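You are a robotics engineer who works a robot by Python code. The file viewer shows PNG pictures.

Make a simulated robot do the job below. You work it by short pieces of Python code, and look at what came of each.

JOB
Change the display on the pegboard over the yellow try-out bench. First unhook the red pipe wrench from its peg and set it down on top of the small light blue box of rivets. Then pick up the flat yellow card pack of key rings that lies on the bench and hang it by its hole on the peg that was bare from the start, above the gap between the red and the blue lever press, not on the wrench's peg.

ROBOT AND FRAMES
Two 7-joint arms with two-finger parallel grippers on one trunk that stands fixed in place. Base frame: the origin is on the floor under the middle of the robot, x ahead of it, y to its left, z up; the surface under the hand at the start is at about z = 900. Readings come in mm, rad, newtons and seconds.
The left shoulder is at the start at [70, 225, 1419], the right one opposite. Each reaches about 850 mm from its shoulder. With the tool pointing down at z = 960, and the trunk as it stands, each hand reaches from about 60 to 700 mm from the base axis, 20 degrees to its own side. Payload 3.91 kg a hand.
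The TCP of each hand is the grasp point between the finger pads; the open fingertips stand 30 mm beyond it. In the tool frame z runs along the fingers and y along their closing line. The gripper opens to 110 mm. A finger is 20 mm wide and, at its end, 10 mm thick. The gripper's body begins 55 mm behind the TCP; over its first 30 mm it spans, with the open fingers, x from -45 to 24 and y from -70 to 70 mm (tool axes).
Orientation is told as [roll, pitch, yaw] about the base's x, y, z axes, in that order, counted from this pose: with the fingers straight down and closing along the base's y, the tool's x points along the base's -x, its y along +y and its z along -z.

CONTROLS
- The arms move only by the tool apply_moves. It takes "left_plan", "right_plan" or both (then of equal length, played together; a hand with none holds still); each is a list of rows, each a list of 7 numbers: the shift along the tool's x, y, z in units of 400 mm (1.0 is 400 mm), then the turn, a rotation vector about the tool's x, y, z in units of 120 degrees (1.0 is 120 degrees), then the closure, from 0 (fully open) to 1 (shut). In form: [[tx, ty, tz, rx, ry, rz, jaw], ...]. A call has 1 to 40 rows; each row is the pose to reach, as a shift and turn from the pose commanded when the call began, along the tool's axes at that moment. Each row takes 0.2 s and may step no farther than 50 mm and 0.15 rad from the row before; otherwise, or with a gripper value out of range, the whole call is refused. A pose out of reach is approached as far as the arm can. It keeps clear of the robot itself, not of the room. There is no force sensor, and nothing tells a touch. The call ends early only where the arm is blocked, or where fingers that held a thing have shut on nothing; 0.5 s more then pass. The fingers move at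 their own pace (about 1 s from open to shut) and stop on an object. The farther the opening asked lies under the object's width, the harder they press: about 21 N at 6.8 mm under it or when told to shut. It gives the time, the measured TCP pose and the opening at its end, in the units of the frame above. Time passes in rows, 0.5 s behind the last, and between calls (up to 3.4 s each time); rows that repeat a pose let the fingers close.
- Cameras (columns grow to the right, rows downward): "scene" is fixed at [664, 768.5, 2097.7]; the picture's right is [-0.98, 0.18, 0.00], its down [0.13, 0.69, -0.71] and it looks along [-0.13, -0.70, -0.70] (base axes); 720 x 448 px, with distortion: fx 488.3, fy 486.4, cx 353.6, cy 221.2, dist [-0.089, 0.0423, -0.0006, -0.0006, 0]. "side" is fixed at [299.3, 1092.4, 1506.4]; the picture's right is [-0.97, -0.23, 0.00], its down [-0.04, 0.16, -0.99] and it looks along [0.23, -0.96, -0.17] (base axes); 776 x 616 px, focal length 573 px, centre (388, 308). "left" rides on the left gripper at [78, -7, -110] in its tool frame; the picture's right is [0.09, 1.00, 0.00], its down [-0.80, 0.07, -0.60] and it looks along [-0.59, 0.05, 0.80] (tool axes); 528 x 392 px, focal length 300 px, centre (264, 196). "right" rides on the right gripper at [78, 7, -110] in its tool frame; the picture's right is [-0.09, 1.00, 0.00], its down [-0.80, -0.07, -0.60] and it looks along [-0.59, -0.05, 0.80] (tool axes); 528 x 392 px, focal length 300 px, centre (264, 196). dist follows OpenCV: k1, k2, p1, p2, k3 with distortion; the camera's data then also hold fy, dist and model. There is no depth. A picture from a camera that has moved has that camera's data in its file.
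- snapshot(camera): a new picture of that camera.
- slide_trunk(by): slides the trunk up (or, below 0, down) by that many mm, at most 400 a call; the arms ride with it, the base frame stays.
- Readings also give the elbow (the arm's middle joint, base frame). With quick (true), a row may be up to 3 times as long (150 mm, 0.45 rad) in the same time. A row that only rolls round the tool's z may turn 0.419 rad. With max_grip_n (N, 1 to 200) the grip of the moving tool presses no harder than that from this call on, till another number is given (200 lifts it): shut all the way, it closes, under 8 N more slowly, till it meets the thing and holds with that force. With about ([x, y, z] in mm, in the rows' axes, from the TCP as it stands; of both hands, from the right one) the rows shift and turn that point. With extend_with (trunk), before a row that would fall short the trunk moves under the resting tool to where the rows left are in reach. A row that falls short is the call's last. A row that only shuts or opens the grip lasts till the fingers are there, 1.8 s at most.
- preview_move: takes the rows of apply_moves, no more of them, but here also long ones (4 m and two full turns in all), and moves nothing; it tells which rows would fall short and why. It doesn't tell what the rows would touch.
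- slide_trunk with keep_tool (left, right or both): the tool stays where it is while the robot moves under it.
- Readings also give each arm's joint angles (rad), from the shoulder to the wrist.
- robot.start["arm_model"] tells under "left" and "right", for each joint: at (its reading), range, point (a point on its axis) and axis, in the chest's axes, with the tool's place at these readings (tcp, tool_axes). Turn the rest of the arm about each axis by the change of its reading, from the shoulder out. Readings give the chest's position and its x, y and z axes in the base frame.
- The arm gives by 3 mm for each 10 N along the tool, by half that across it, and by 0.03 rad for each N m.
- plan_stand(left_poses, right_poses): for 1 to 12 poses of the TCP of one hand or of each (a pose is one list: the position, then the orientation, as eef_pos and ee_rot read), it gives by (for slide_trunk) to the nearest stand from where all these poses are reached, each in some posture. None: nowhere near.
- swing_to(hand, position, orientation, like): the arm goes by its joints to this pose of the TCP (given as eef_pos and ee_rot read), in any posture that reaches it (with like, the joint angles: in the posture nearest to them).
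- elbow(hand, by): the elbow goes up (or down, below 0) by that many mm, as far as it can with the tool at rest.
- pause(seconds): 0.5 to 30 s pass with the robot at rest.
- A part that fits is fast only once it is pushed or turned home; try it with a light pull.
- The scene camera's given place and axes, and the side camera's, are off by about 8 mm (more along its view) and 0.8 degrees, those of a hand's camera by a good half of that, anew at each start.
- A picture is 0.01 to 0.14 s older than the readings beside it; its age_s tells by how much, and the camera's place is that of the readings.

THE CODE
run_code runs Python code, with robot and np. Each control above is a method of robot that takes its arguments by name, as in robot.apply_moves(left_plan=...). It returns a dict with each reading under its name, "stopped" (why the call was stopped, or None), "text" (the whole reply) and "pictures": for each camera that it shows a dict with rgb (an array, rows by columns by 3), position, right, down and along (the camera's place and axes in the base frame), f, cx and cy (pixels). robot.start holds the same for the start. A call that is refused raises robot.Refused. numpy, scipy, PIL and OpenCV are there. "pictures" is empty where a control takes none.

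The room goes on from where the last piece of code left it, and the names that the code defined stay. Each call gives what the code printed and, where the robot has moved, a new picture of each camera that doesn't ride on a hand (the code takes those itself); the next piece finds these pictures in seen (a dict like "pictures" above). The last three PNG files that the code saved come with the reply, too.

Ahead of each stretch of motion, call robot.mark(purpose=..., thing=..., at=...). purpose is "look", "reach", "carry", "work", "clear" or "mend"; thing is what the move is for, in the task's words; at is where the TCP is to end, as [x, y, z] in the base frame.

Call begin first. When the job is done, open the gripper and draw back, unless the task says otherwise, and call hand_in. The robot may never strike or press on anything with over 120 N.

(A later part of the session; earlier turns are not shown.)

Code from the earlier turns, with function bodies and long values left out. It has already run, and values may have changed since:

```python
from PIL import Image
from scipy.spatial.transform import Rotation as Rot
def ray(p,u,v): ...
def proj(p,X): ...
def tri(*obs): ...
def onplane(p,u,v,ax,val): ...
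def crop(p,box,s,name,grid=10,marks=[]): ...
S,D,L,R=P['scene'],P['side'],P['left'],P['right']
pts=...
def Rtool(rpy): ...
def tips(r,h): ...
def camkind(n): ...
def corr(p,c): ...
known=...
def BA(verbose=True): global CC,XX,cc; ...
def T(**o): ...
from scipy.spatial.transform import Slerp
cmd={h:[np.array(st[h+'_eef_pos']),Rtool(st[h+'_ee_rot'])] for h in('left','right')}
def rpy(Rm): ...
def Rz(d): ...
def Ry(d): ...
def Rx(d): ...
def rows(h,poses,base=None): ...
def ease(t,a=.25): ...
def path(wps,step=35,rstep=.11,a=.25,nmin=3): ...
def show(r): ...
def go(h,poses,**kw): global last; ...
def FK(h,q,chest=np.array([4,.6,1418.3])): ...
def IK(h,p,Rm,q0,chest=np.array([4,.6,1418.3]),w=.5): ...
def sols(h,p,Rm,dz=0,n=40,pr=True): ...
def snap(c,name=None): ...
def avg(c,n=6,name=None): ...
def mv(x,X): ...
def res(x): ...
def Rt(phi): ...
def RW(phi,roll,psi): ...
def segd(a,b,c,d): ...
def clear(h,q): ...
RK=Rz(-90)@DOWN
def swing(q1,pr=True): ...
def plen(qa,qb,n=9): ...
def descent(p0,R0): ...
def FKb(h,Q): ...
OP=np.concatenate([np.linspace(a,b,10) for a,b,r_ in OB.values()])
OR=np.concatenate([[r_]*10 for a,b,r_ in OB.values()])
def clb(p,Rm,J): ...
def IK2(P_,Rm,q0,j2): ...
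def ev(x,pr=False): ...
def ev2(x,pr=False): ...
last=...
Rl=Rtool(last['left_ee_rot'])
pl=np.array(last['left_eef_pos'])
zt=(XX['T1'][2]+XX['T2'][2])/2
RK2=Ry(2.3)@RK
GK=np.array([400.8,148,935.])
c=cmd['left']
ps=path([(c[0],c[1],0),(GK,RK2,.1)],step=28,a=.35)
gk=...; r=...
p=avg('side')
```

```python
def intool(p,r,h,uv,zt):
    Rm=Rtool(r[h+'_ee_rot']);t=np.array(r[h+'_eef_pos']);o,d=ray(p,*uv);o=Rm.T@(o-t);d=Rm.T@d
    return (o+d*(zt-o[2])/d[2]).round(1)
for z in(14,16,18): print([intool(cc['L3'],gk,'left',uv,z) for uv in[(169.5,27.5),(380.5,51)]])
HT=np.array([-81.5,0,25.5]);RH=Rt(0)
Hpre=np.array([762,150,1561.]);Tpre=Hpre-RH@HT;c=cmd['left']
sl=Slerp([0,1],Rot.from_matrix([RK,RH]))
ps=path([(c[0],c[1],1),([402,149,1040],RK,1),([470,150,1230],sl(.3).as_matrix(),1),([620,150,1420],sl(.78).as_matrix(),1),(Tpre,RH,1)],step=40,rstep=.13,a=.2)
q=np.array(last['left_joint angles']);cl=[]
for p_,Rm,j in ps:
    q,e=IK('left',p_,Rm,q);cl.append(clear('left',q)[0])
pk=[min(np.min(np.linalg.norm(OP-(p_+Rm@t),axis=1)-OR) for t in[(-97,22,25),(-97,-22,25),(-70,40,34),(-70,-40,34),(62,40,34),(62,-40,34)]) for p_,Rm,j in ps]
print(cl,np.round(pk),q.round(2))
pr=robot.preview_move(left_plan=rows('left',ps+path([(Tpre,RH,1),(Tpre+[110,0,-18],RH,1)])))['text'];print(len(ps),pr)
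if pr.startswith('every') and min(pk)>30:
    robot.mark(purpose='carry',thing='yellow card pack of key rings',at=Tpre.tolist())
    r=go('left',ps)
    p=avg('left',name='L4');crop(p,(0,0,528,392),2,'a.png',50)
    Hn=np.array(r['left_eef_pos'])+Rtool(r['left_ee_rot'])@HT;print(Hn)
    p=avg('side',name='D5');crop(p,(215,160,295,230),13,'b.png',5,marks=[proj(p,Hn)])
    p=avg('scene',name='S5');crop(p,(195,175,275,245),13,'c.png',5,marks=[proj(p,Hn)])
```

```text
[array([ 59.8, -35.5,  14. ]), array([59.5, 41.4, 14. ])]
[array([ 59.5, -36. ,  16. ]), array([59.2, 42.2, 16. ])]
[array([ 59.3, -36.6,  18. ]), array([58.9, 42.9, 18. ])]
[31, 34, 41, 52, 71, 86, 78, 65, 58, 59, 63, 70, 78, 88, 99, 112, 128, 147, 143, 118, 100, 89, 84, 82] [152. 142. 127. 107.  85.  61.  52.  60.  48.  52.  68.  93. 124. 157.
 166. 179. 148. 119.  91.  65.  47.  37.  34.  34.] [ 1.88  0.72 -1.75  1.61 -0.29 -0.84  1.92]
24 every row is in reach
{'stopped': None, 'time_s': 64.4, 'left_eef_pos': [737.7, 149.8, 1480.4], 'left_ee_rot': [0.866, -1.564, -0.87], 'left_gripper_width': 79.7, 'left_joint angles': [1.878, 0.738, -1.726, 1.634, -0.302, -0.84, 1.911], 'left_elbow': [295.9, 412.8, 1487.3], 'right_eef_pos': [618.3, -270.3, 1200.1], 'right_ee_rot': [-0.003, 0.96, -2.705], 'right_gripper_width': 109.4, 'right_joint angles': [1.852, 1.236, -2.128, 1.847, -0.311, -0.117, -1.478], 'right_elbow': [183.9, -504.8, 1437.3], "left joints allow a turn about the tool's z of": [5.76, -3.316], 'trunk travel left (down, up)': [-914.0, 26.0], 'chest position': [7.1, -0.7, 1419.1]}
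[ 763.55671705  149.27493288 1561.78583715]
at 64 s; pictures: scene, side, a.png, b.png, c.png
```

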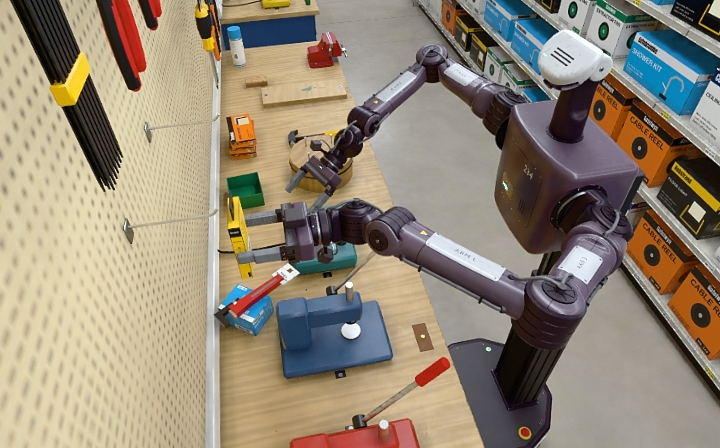

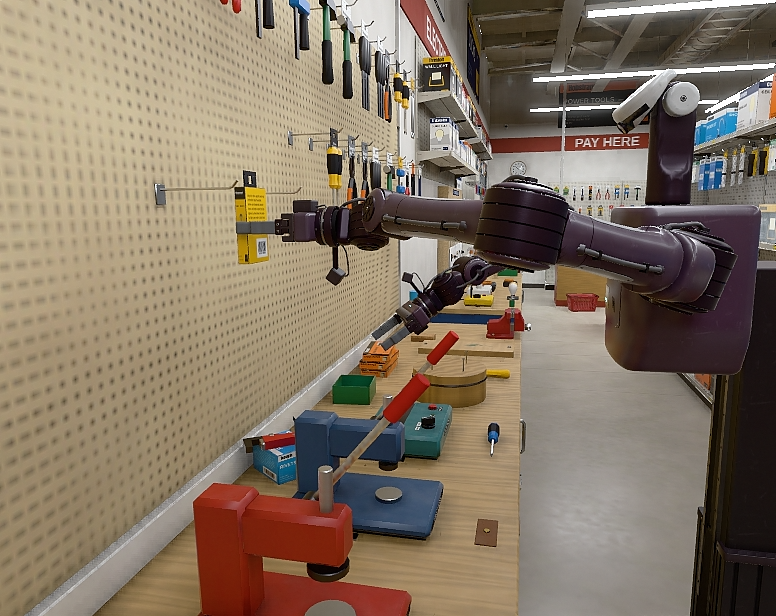

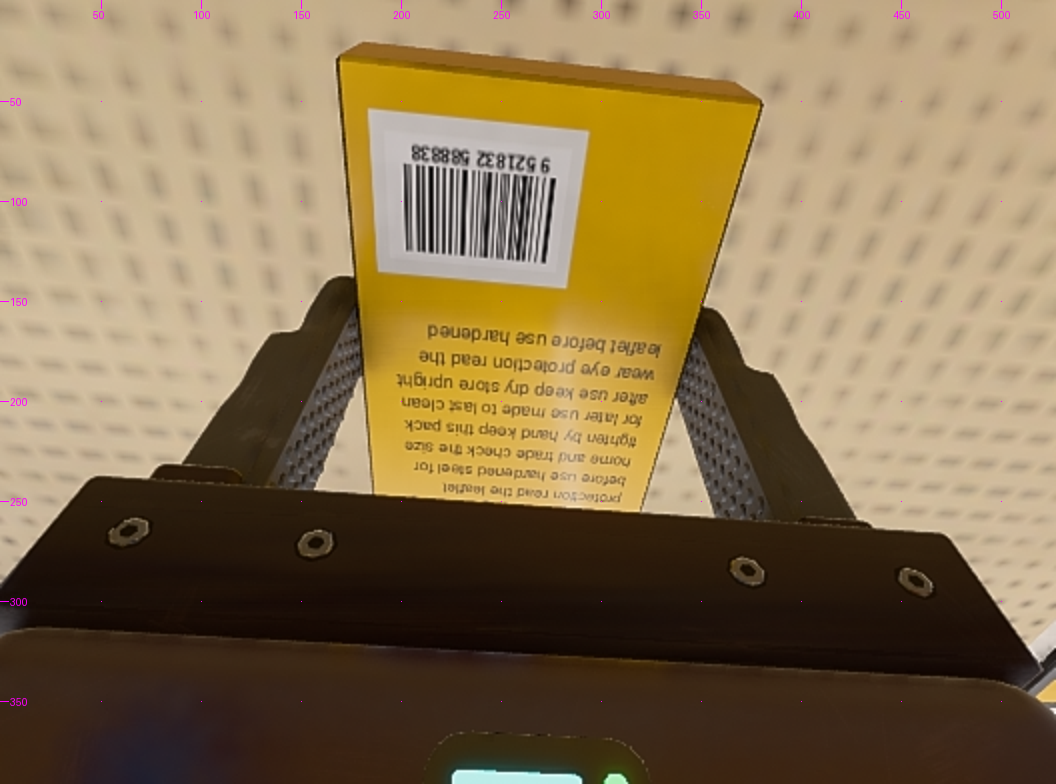

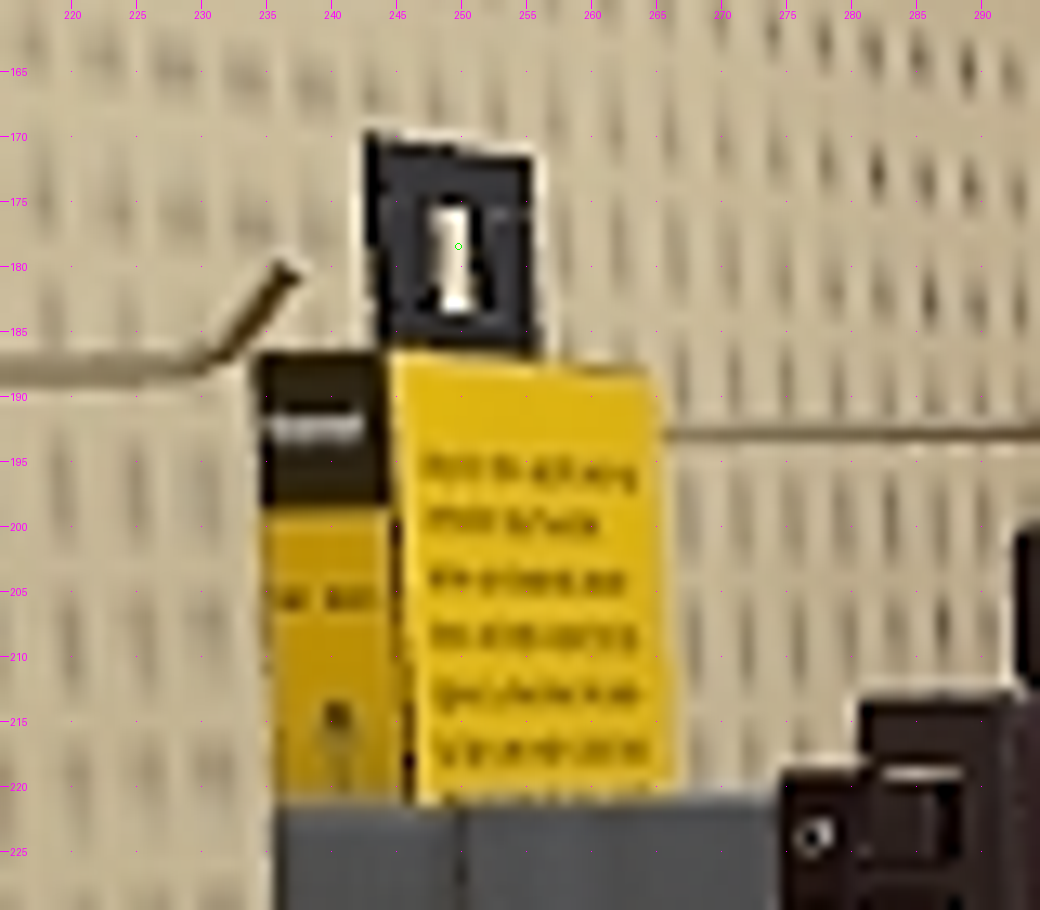

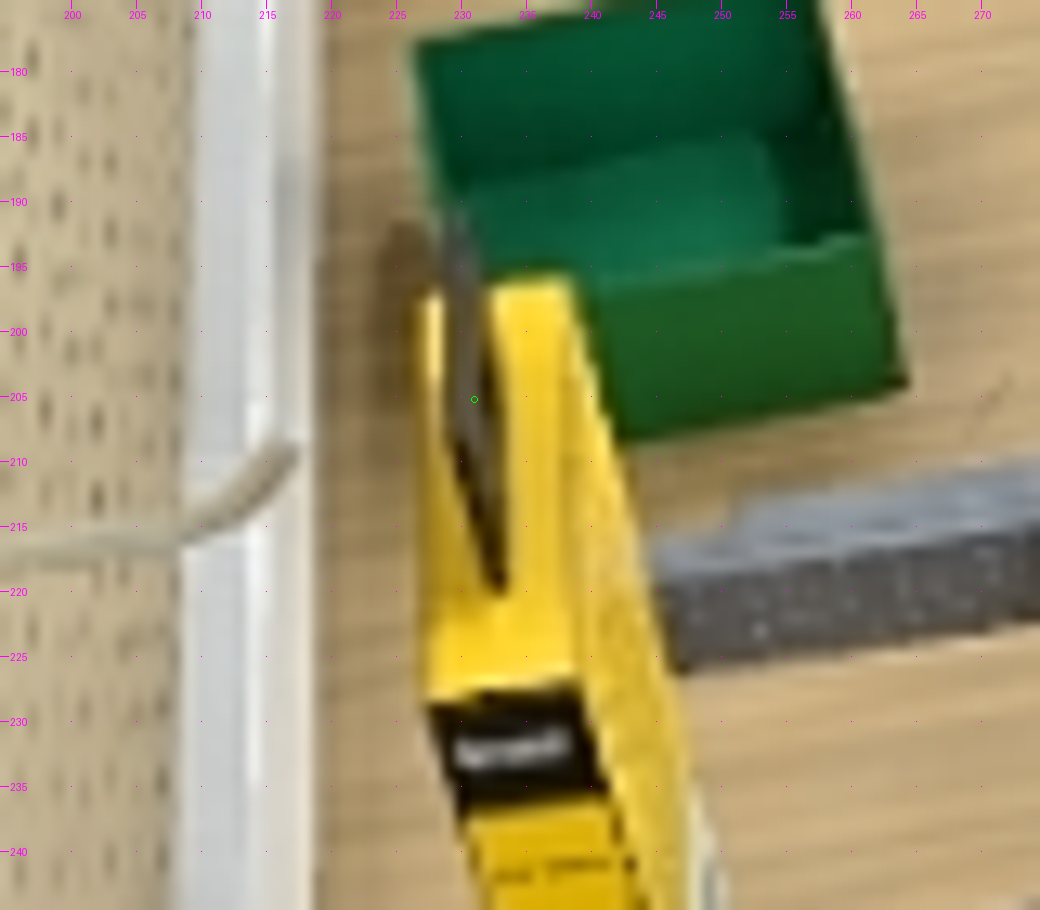

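```python
cs=[T(S5=(227.2,228.3),D5=(234.2,186.4)),T(S5=(239,226.7),D5=(244.4,186.4)),T(S5=(238.3,195.7),D5=(264.6,188.2))];print(cs)
yc=(cs[1][0][1]+cs[2][0][1])/2
Hm=onplane(cc['D5'],249.2,179.3,1,yc);tipm=T(S5=(216.6,209),D5=(236.8,180));print('hole',Hm,'tip',tipm,'cmd',Hpre)
print('peg line',[onplane(cc['D5'],*uv,1,150.1) for uv in[(218,188.2),(226,188),(233,185),(235.5,181.7)]])
off=Hm-Hpre;print('offset',off)
def hp(x,z,phi,j=1,y=150.1):
    Rm=Rt(phi);return (np.array([x,y,z])-off-Rm@HT,Rm,j)
ps=[hp(Hm[0]+(779-Hm[0])*t,Hm[2]+(1564-Hm[2])*t,24*t,y=Hm[1]+(150.1-Hm[1])*t) for t in ease(np.arange(1,6)/5,.3)]
pr=robot.preview_move(left_plan=rows('left',ps+[hp(810,1547,20),hp(835,1547,10),hp(865,1545,0)]))['text'];print(pr)
if pr.startswith('every') and np.abs(off).max()<5:
    robot.mark(purpose='carry',thing='yellow card pack of key rings',at=ps[-1][0].tolist())
    r=go('left',ps)
    Hn=np.array(r['left_eef_pos'])+Rtool(r['left_ee_rot'])@HT;print(Hn)
    p=avg('side',name='D6');crop(p,(205,155,285,225),13,'b.png',5,marks=[proj(p,[779,150.1,1564])])
    p=avg('scene',name='S6');crop(p,(190,175,270,245),13,'c.png',5,marks=[proj(p,[779,150.1,1564])])
```

```text
[(array([ 773.4,  188.2, 1546.9]), [0.2, 0.2]), (array([ 754.3,  188.3, 1546.6]), [0.5, 0.5]), (array([ 753.8,  110.1, 1546.7]), [0.9, 0.9])]
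hole [ 764.8  149.2 1560.4] tip (array([ 787.8,  150.9, 1559.5]), [0.3, 0.3]) cmd [ 762.  150. 1561.]
peg line [array([ 825. ,  150.1, 1546.2]), array([ 809.5,  150.1, 1546.3]), array([ 795.7,  150.1, 1551.2]), array([ 790.6,  150.1, 1556.7])]
offset [ 2.8 -0.8 -0.6]
every row is in reach
{'stopped': None, 'time_s': 65.8, 'left_eef_pos': [721.2, 151.4, 1502.0], 'left_ee_rot': [0.001, -1.146, -0.001], 'left_gripper_width': 79.7, 'left_joint angles': [1.944, 0.586, -1.424, 1.401, -1.11, -0.555, 2.201], 'left_elbow': [311.8, 377.5, 1516.1], 'right_eef_pos': [618.2, -270.3, 1200.1], 'right_ee_rot': [-0.003, 0.96, -2.705], 'right_gripper_width': 109.4, 'right_joint angles': [1.852, 1.236, -2.128, 1.847, -0.311, -0.119, -1.478], 'right_elbow': [183.9, -504.8, 1437.3], "left joints allow a turn about the tool's z of": [5.76, -4.014], 'trunk travel left (down, up)': [-914.0, 26.0], 'chest position': [7.0, -0.9, 1419.1]}
[ 778.02263449  151.36867736 1565.74705663]
at 66 s; pictures: scene, side, b.png, c.png
```

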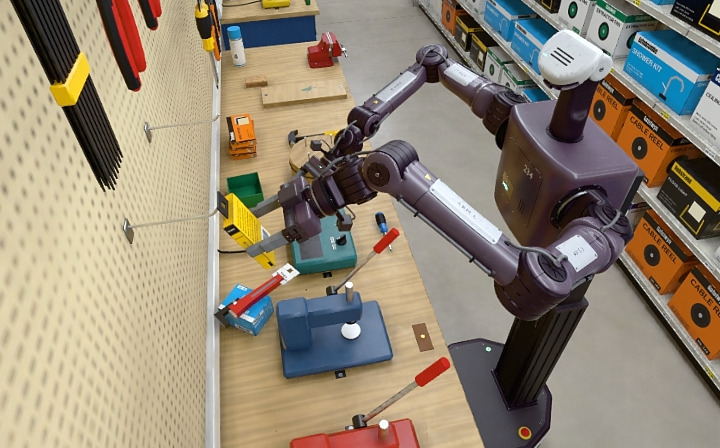

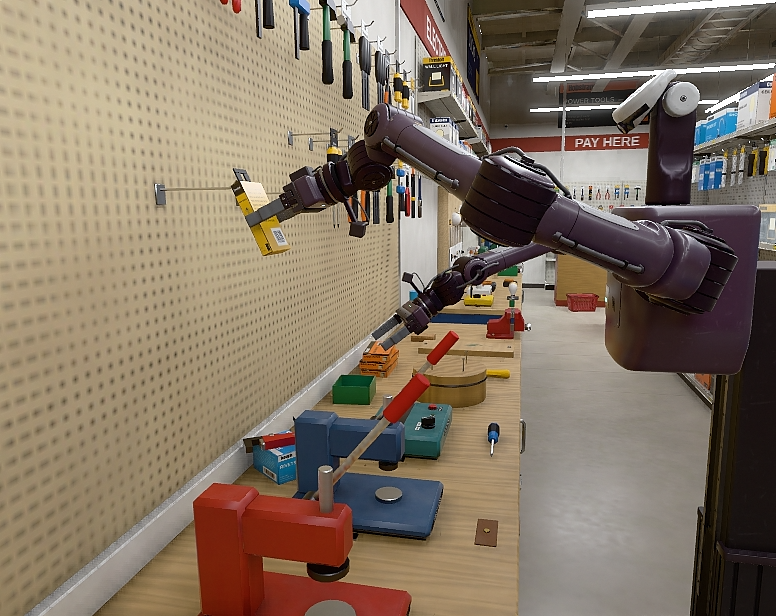

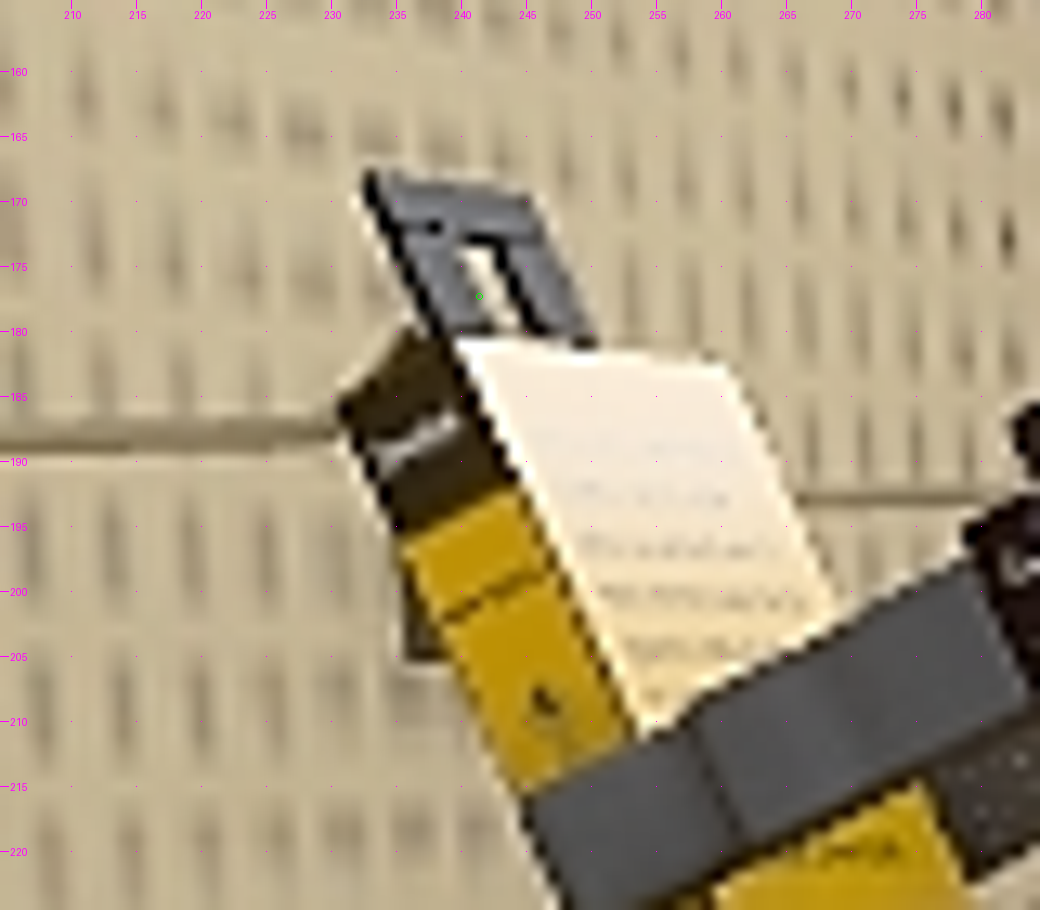

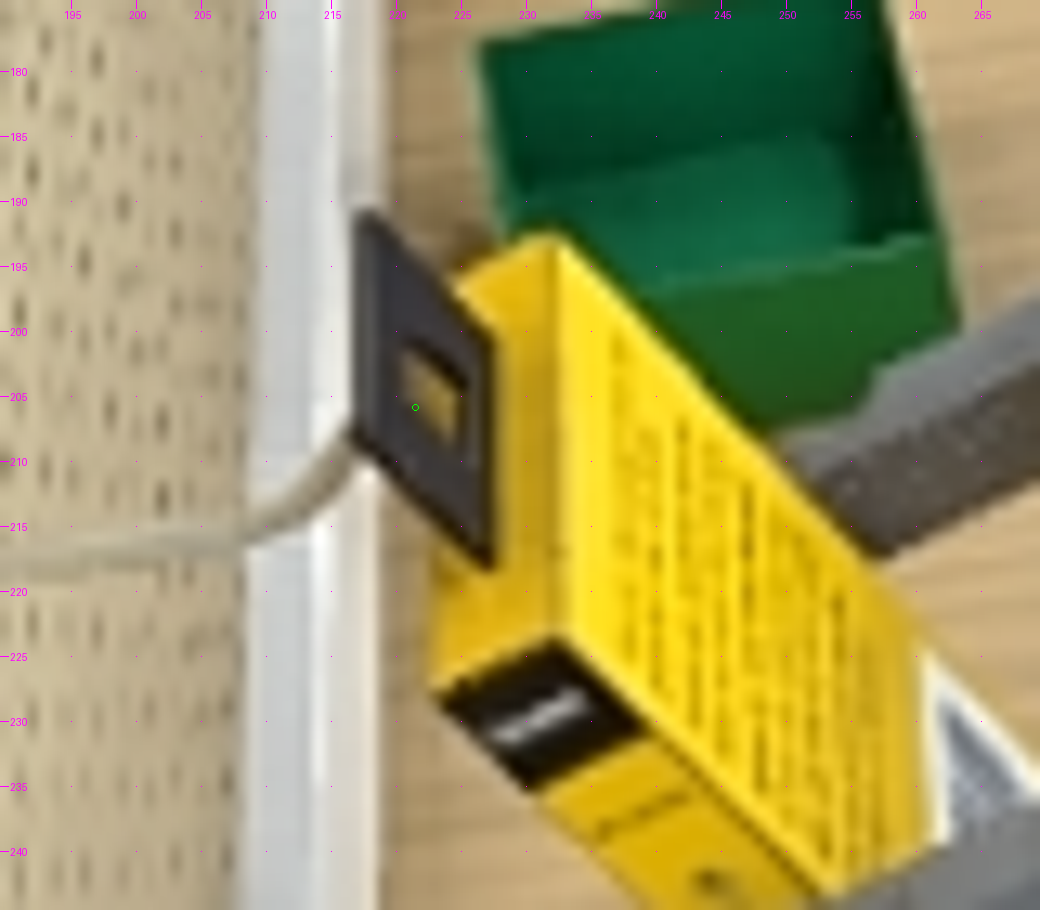

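```python
Hm=T(S6=(222.5,204.8),D6=(242.2,176.8))[0];print(Hm)
off=off+0.8*(Hm-[779,150.1,1564]);print(off)
ps=[hp(783,1562,24),hp(789,1558,24),hp(795,1553,24),hp(801,1548.6,23),hp(809,1546.8,21),hp(820,1546.6,16),hp(833,1546.5,10),hp(846,1546.3,4.5),hp(856,1546,1),hp(860,1545,0)]
robot.mark(purpose='carry',thing='yellow card pack of key rings',at=ps[-1][0].tolist())
r=go('left',ps)
Hn=np.array(r['left_eef_pos'])+Rtool(r['left_ee_rot'])@HT;print(Hn)
p=avg('left');crop(p,(0,0,528,392),2,'a.png',50)
p=avg('side',name='D7');crop(p,(165,160,245,230),13,'b.png',5)
p=avg('scene',name='S7');crop(p,(145,185,225,255),13,'c.png',5)
```

```text
[ 777.4  149.2 1565. ]
[ 1.52 -1.52  0.2 ]
{'stopped': None, 'time_s': 68.2, 'left_eef_pos': [833.4, 150.3, 1464.2], 'left_ee_rot': [2.611, -1.567, -2.612], 'left_gripper_width': 79.7, 'left_joint angles': [1.775, 0.508, -1.742, 1.175, -0.138, -0.637, 1.803], 'left_elbow': [337.5, 355.3, 1471.6], 'right_eef_pos': [618.1, -270.5, 1200.2], 'right_ee_rot': [-0.003, 0.96, -2.705], 'right_gripper_width': 109.4, 'right_joint angles': [1.852, 1.239, -2.128, 1.85, -0.311, -0.119, -1.48], 'right_elbow': [182.8, -503.1, 1442.3], "left joints allow a turn about the tool's z of": [5.585, -3.316], 'trunk travel left (down, up)': [-914.0, 26.0], 'chest position': [7.6, -1.0, 1419.3]}
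[ 858.63283437  150.11811673 1545.78290868]
at 68 s; pictures: scene, side, a.png, b.png, c.png
```

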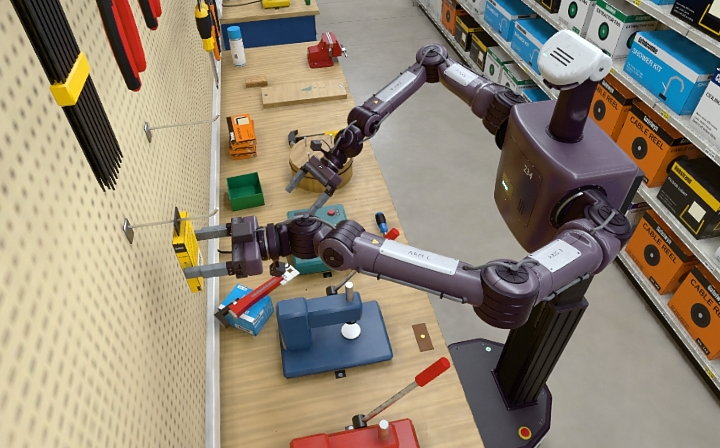

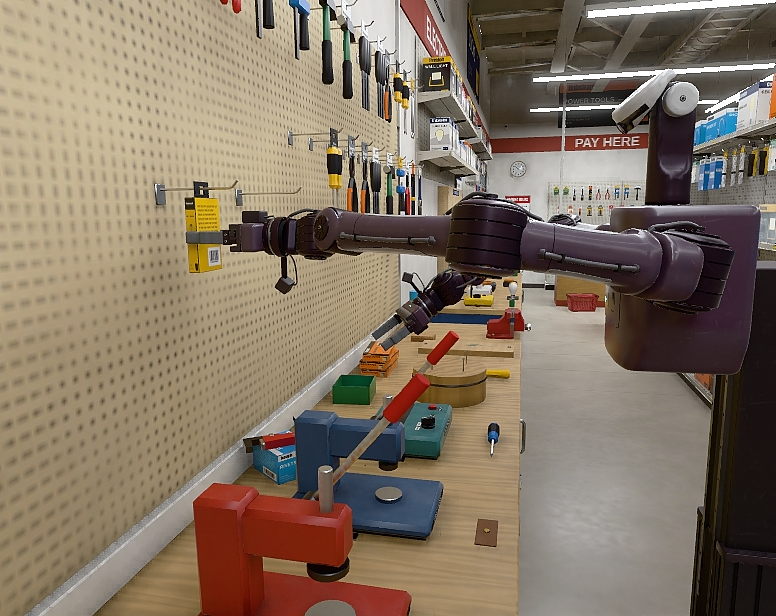

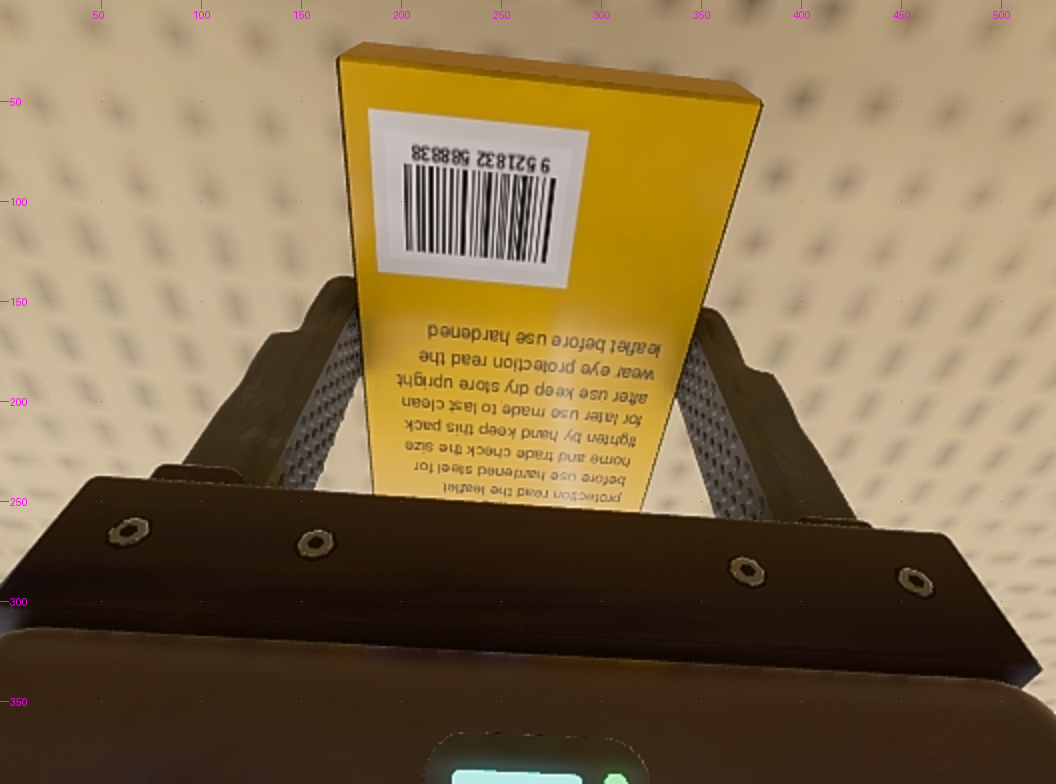

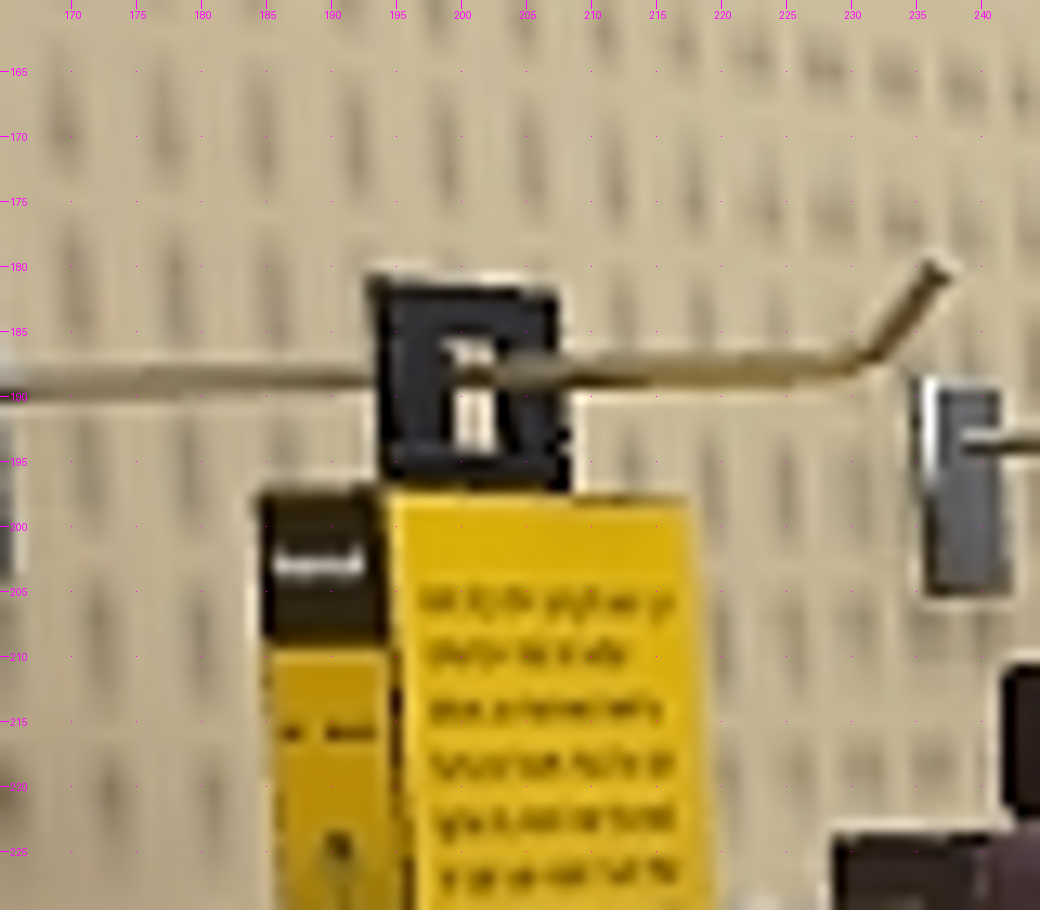

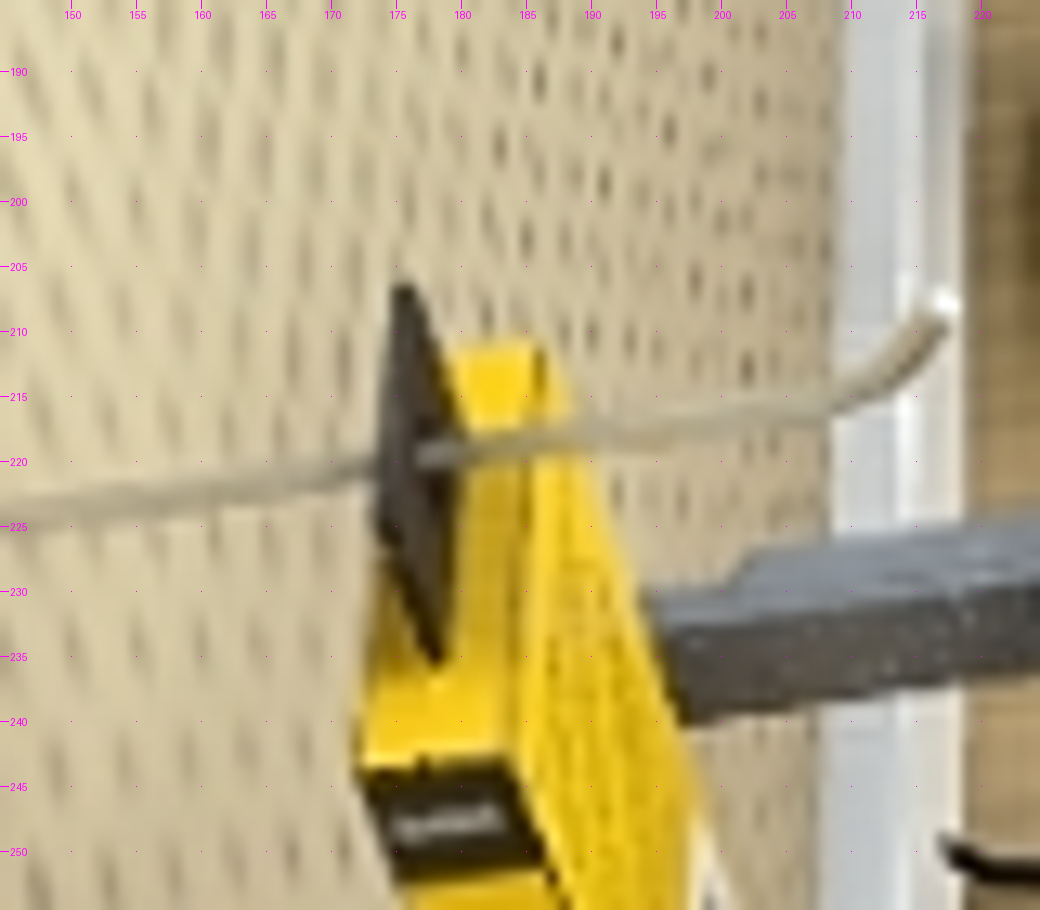

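```python
a=hp(860,1543,0);back=np.array([640,165,1440.])
robot.mark(purpose='clear',thing='yellow card pack of key rings',at=back.tolist())
ps=[a,(a[0],a[1],0)]+path([(a[0],a[1],0),(a[0]+[-60,0,-2],a[1],0),(back,a[1],0)],step=35,a=.35)
pr=robot.preview_move(left_plan=rows('left',ps))['text'];print(pr)
if pr.startswith('every'):
    r=go('left',ps)
    p=avg('left');Image.fromarray(p['rgb'][::-1,::-1]).resize((1056,784),Image.BICUBIC).save('a.png')
    p=avg('side');crop(p,(140,160,320,290),6,'b.png',20)
    p=avg('scene');df=np.abs(p['rgb'].astype(int)-S['rgb'].astype(int)).max(2);Image.fromarray(np.clip(df*3,0,255).astype(np.uint8)).resize((1080,672)).save('c.png')
```

```text
every row is in reach
{'stopped': None, 'time_s': 71.4, 'left_eef_pos': [640.5, 165.4, 1439.3], 'left_ee_rot': [2.276, -1.567, -2.279], 'left_gripper_width': 109.6, 'left_joint angles': [1.862, 0.988, -1.768, 2.049, -0.23, -1.025, 1.876], 'left_elbow': [245.7, 465.8, 1466.5], 'right_eef_pos': [618.3, -270.1, 1200.2], 'right_ee_rot': [-0.003, 0.96, -2.705], 'right_gripper_width': 109.4, 'right_joint angles': [1.852, 1.234, -2.126, 1.843, -0.312, -0.115, -1.477], 'right_elbow': [185.6, -502.7, 1437.7], "left joints allow a turn about the tool's z of": [5.585, -3.316], 'trunk travel left (down, up)': [-914.0, 26.0], 'chest position': [5.8, 0.2, 1416.4]}
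at 71 s; pictures: scene, side, a.png, b.png, c.png
```

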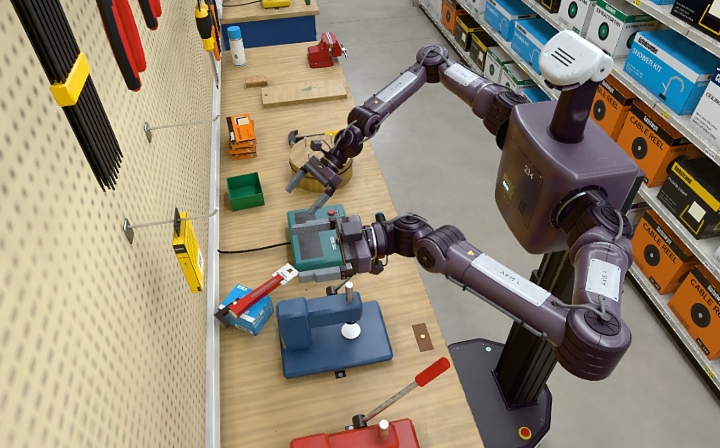

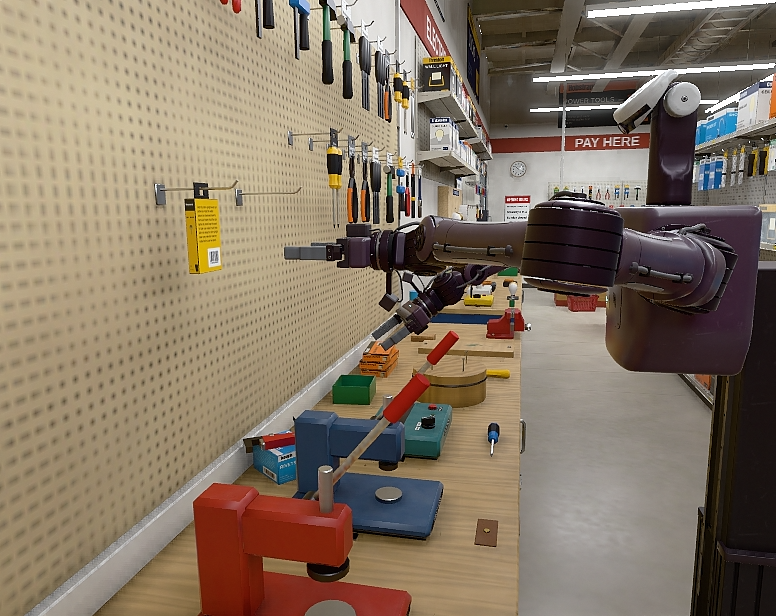

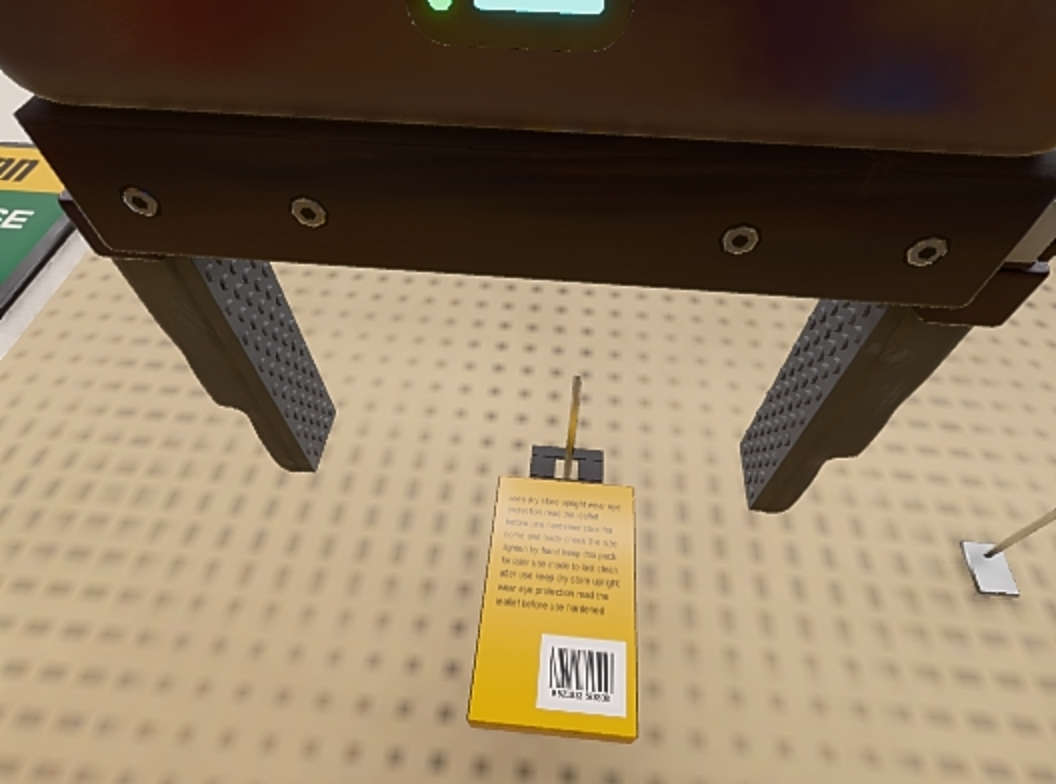

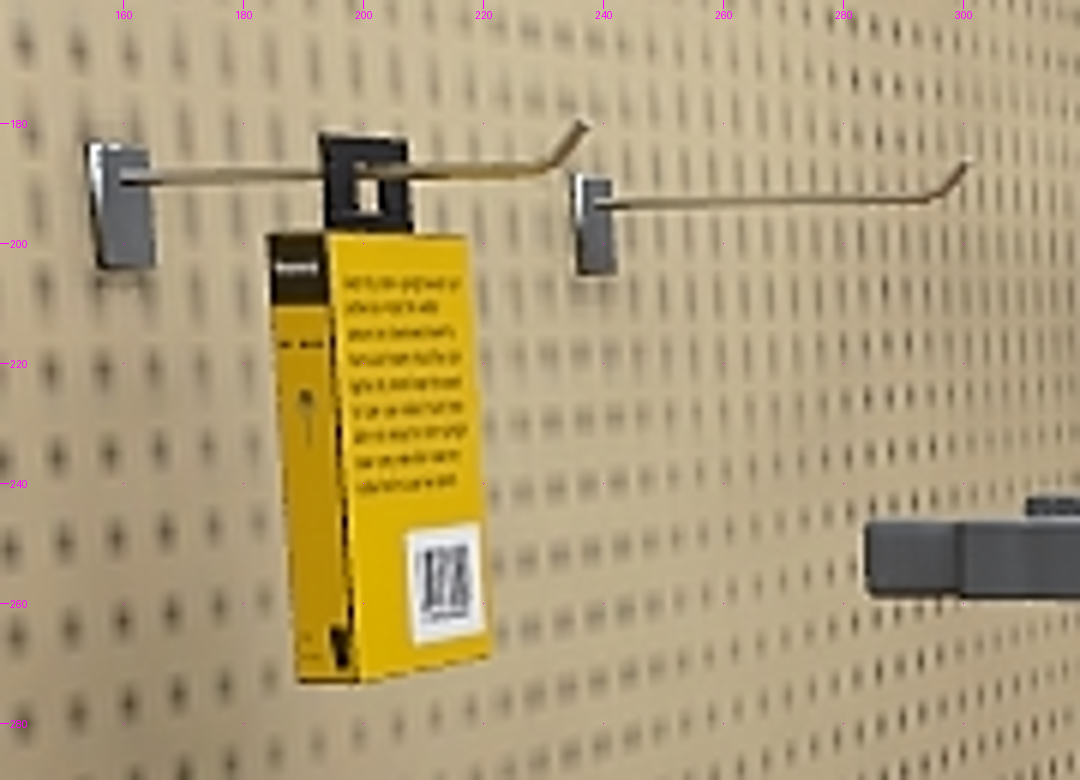

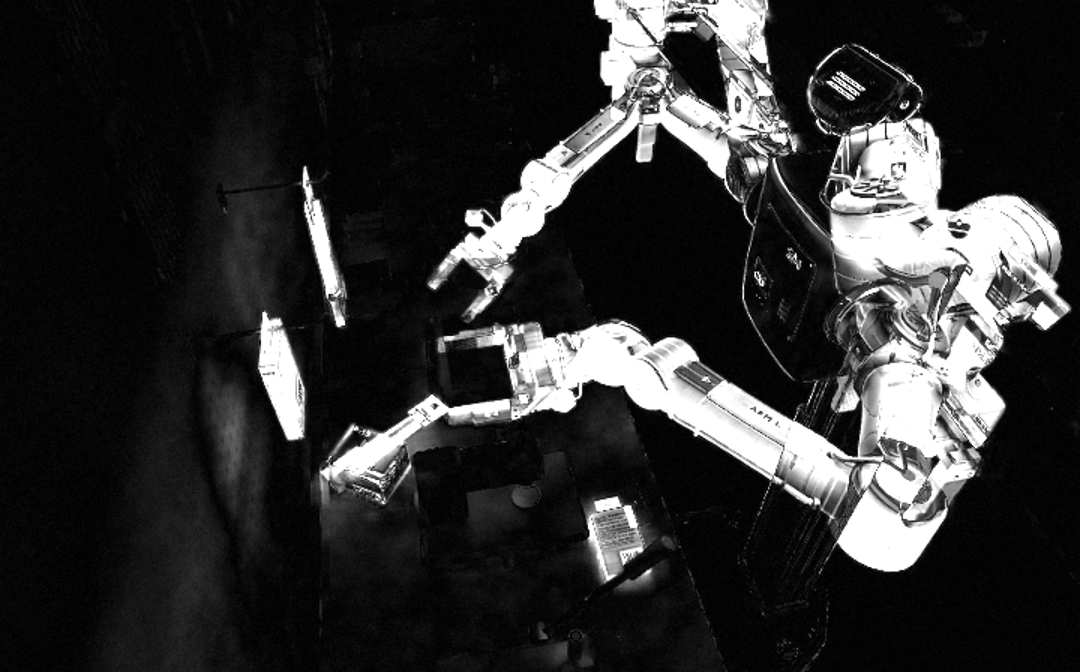

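Request:
hand_in()

```text
Handed in.
```

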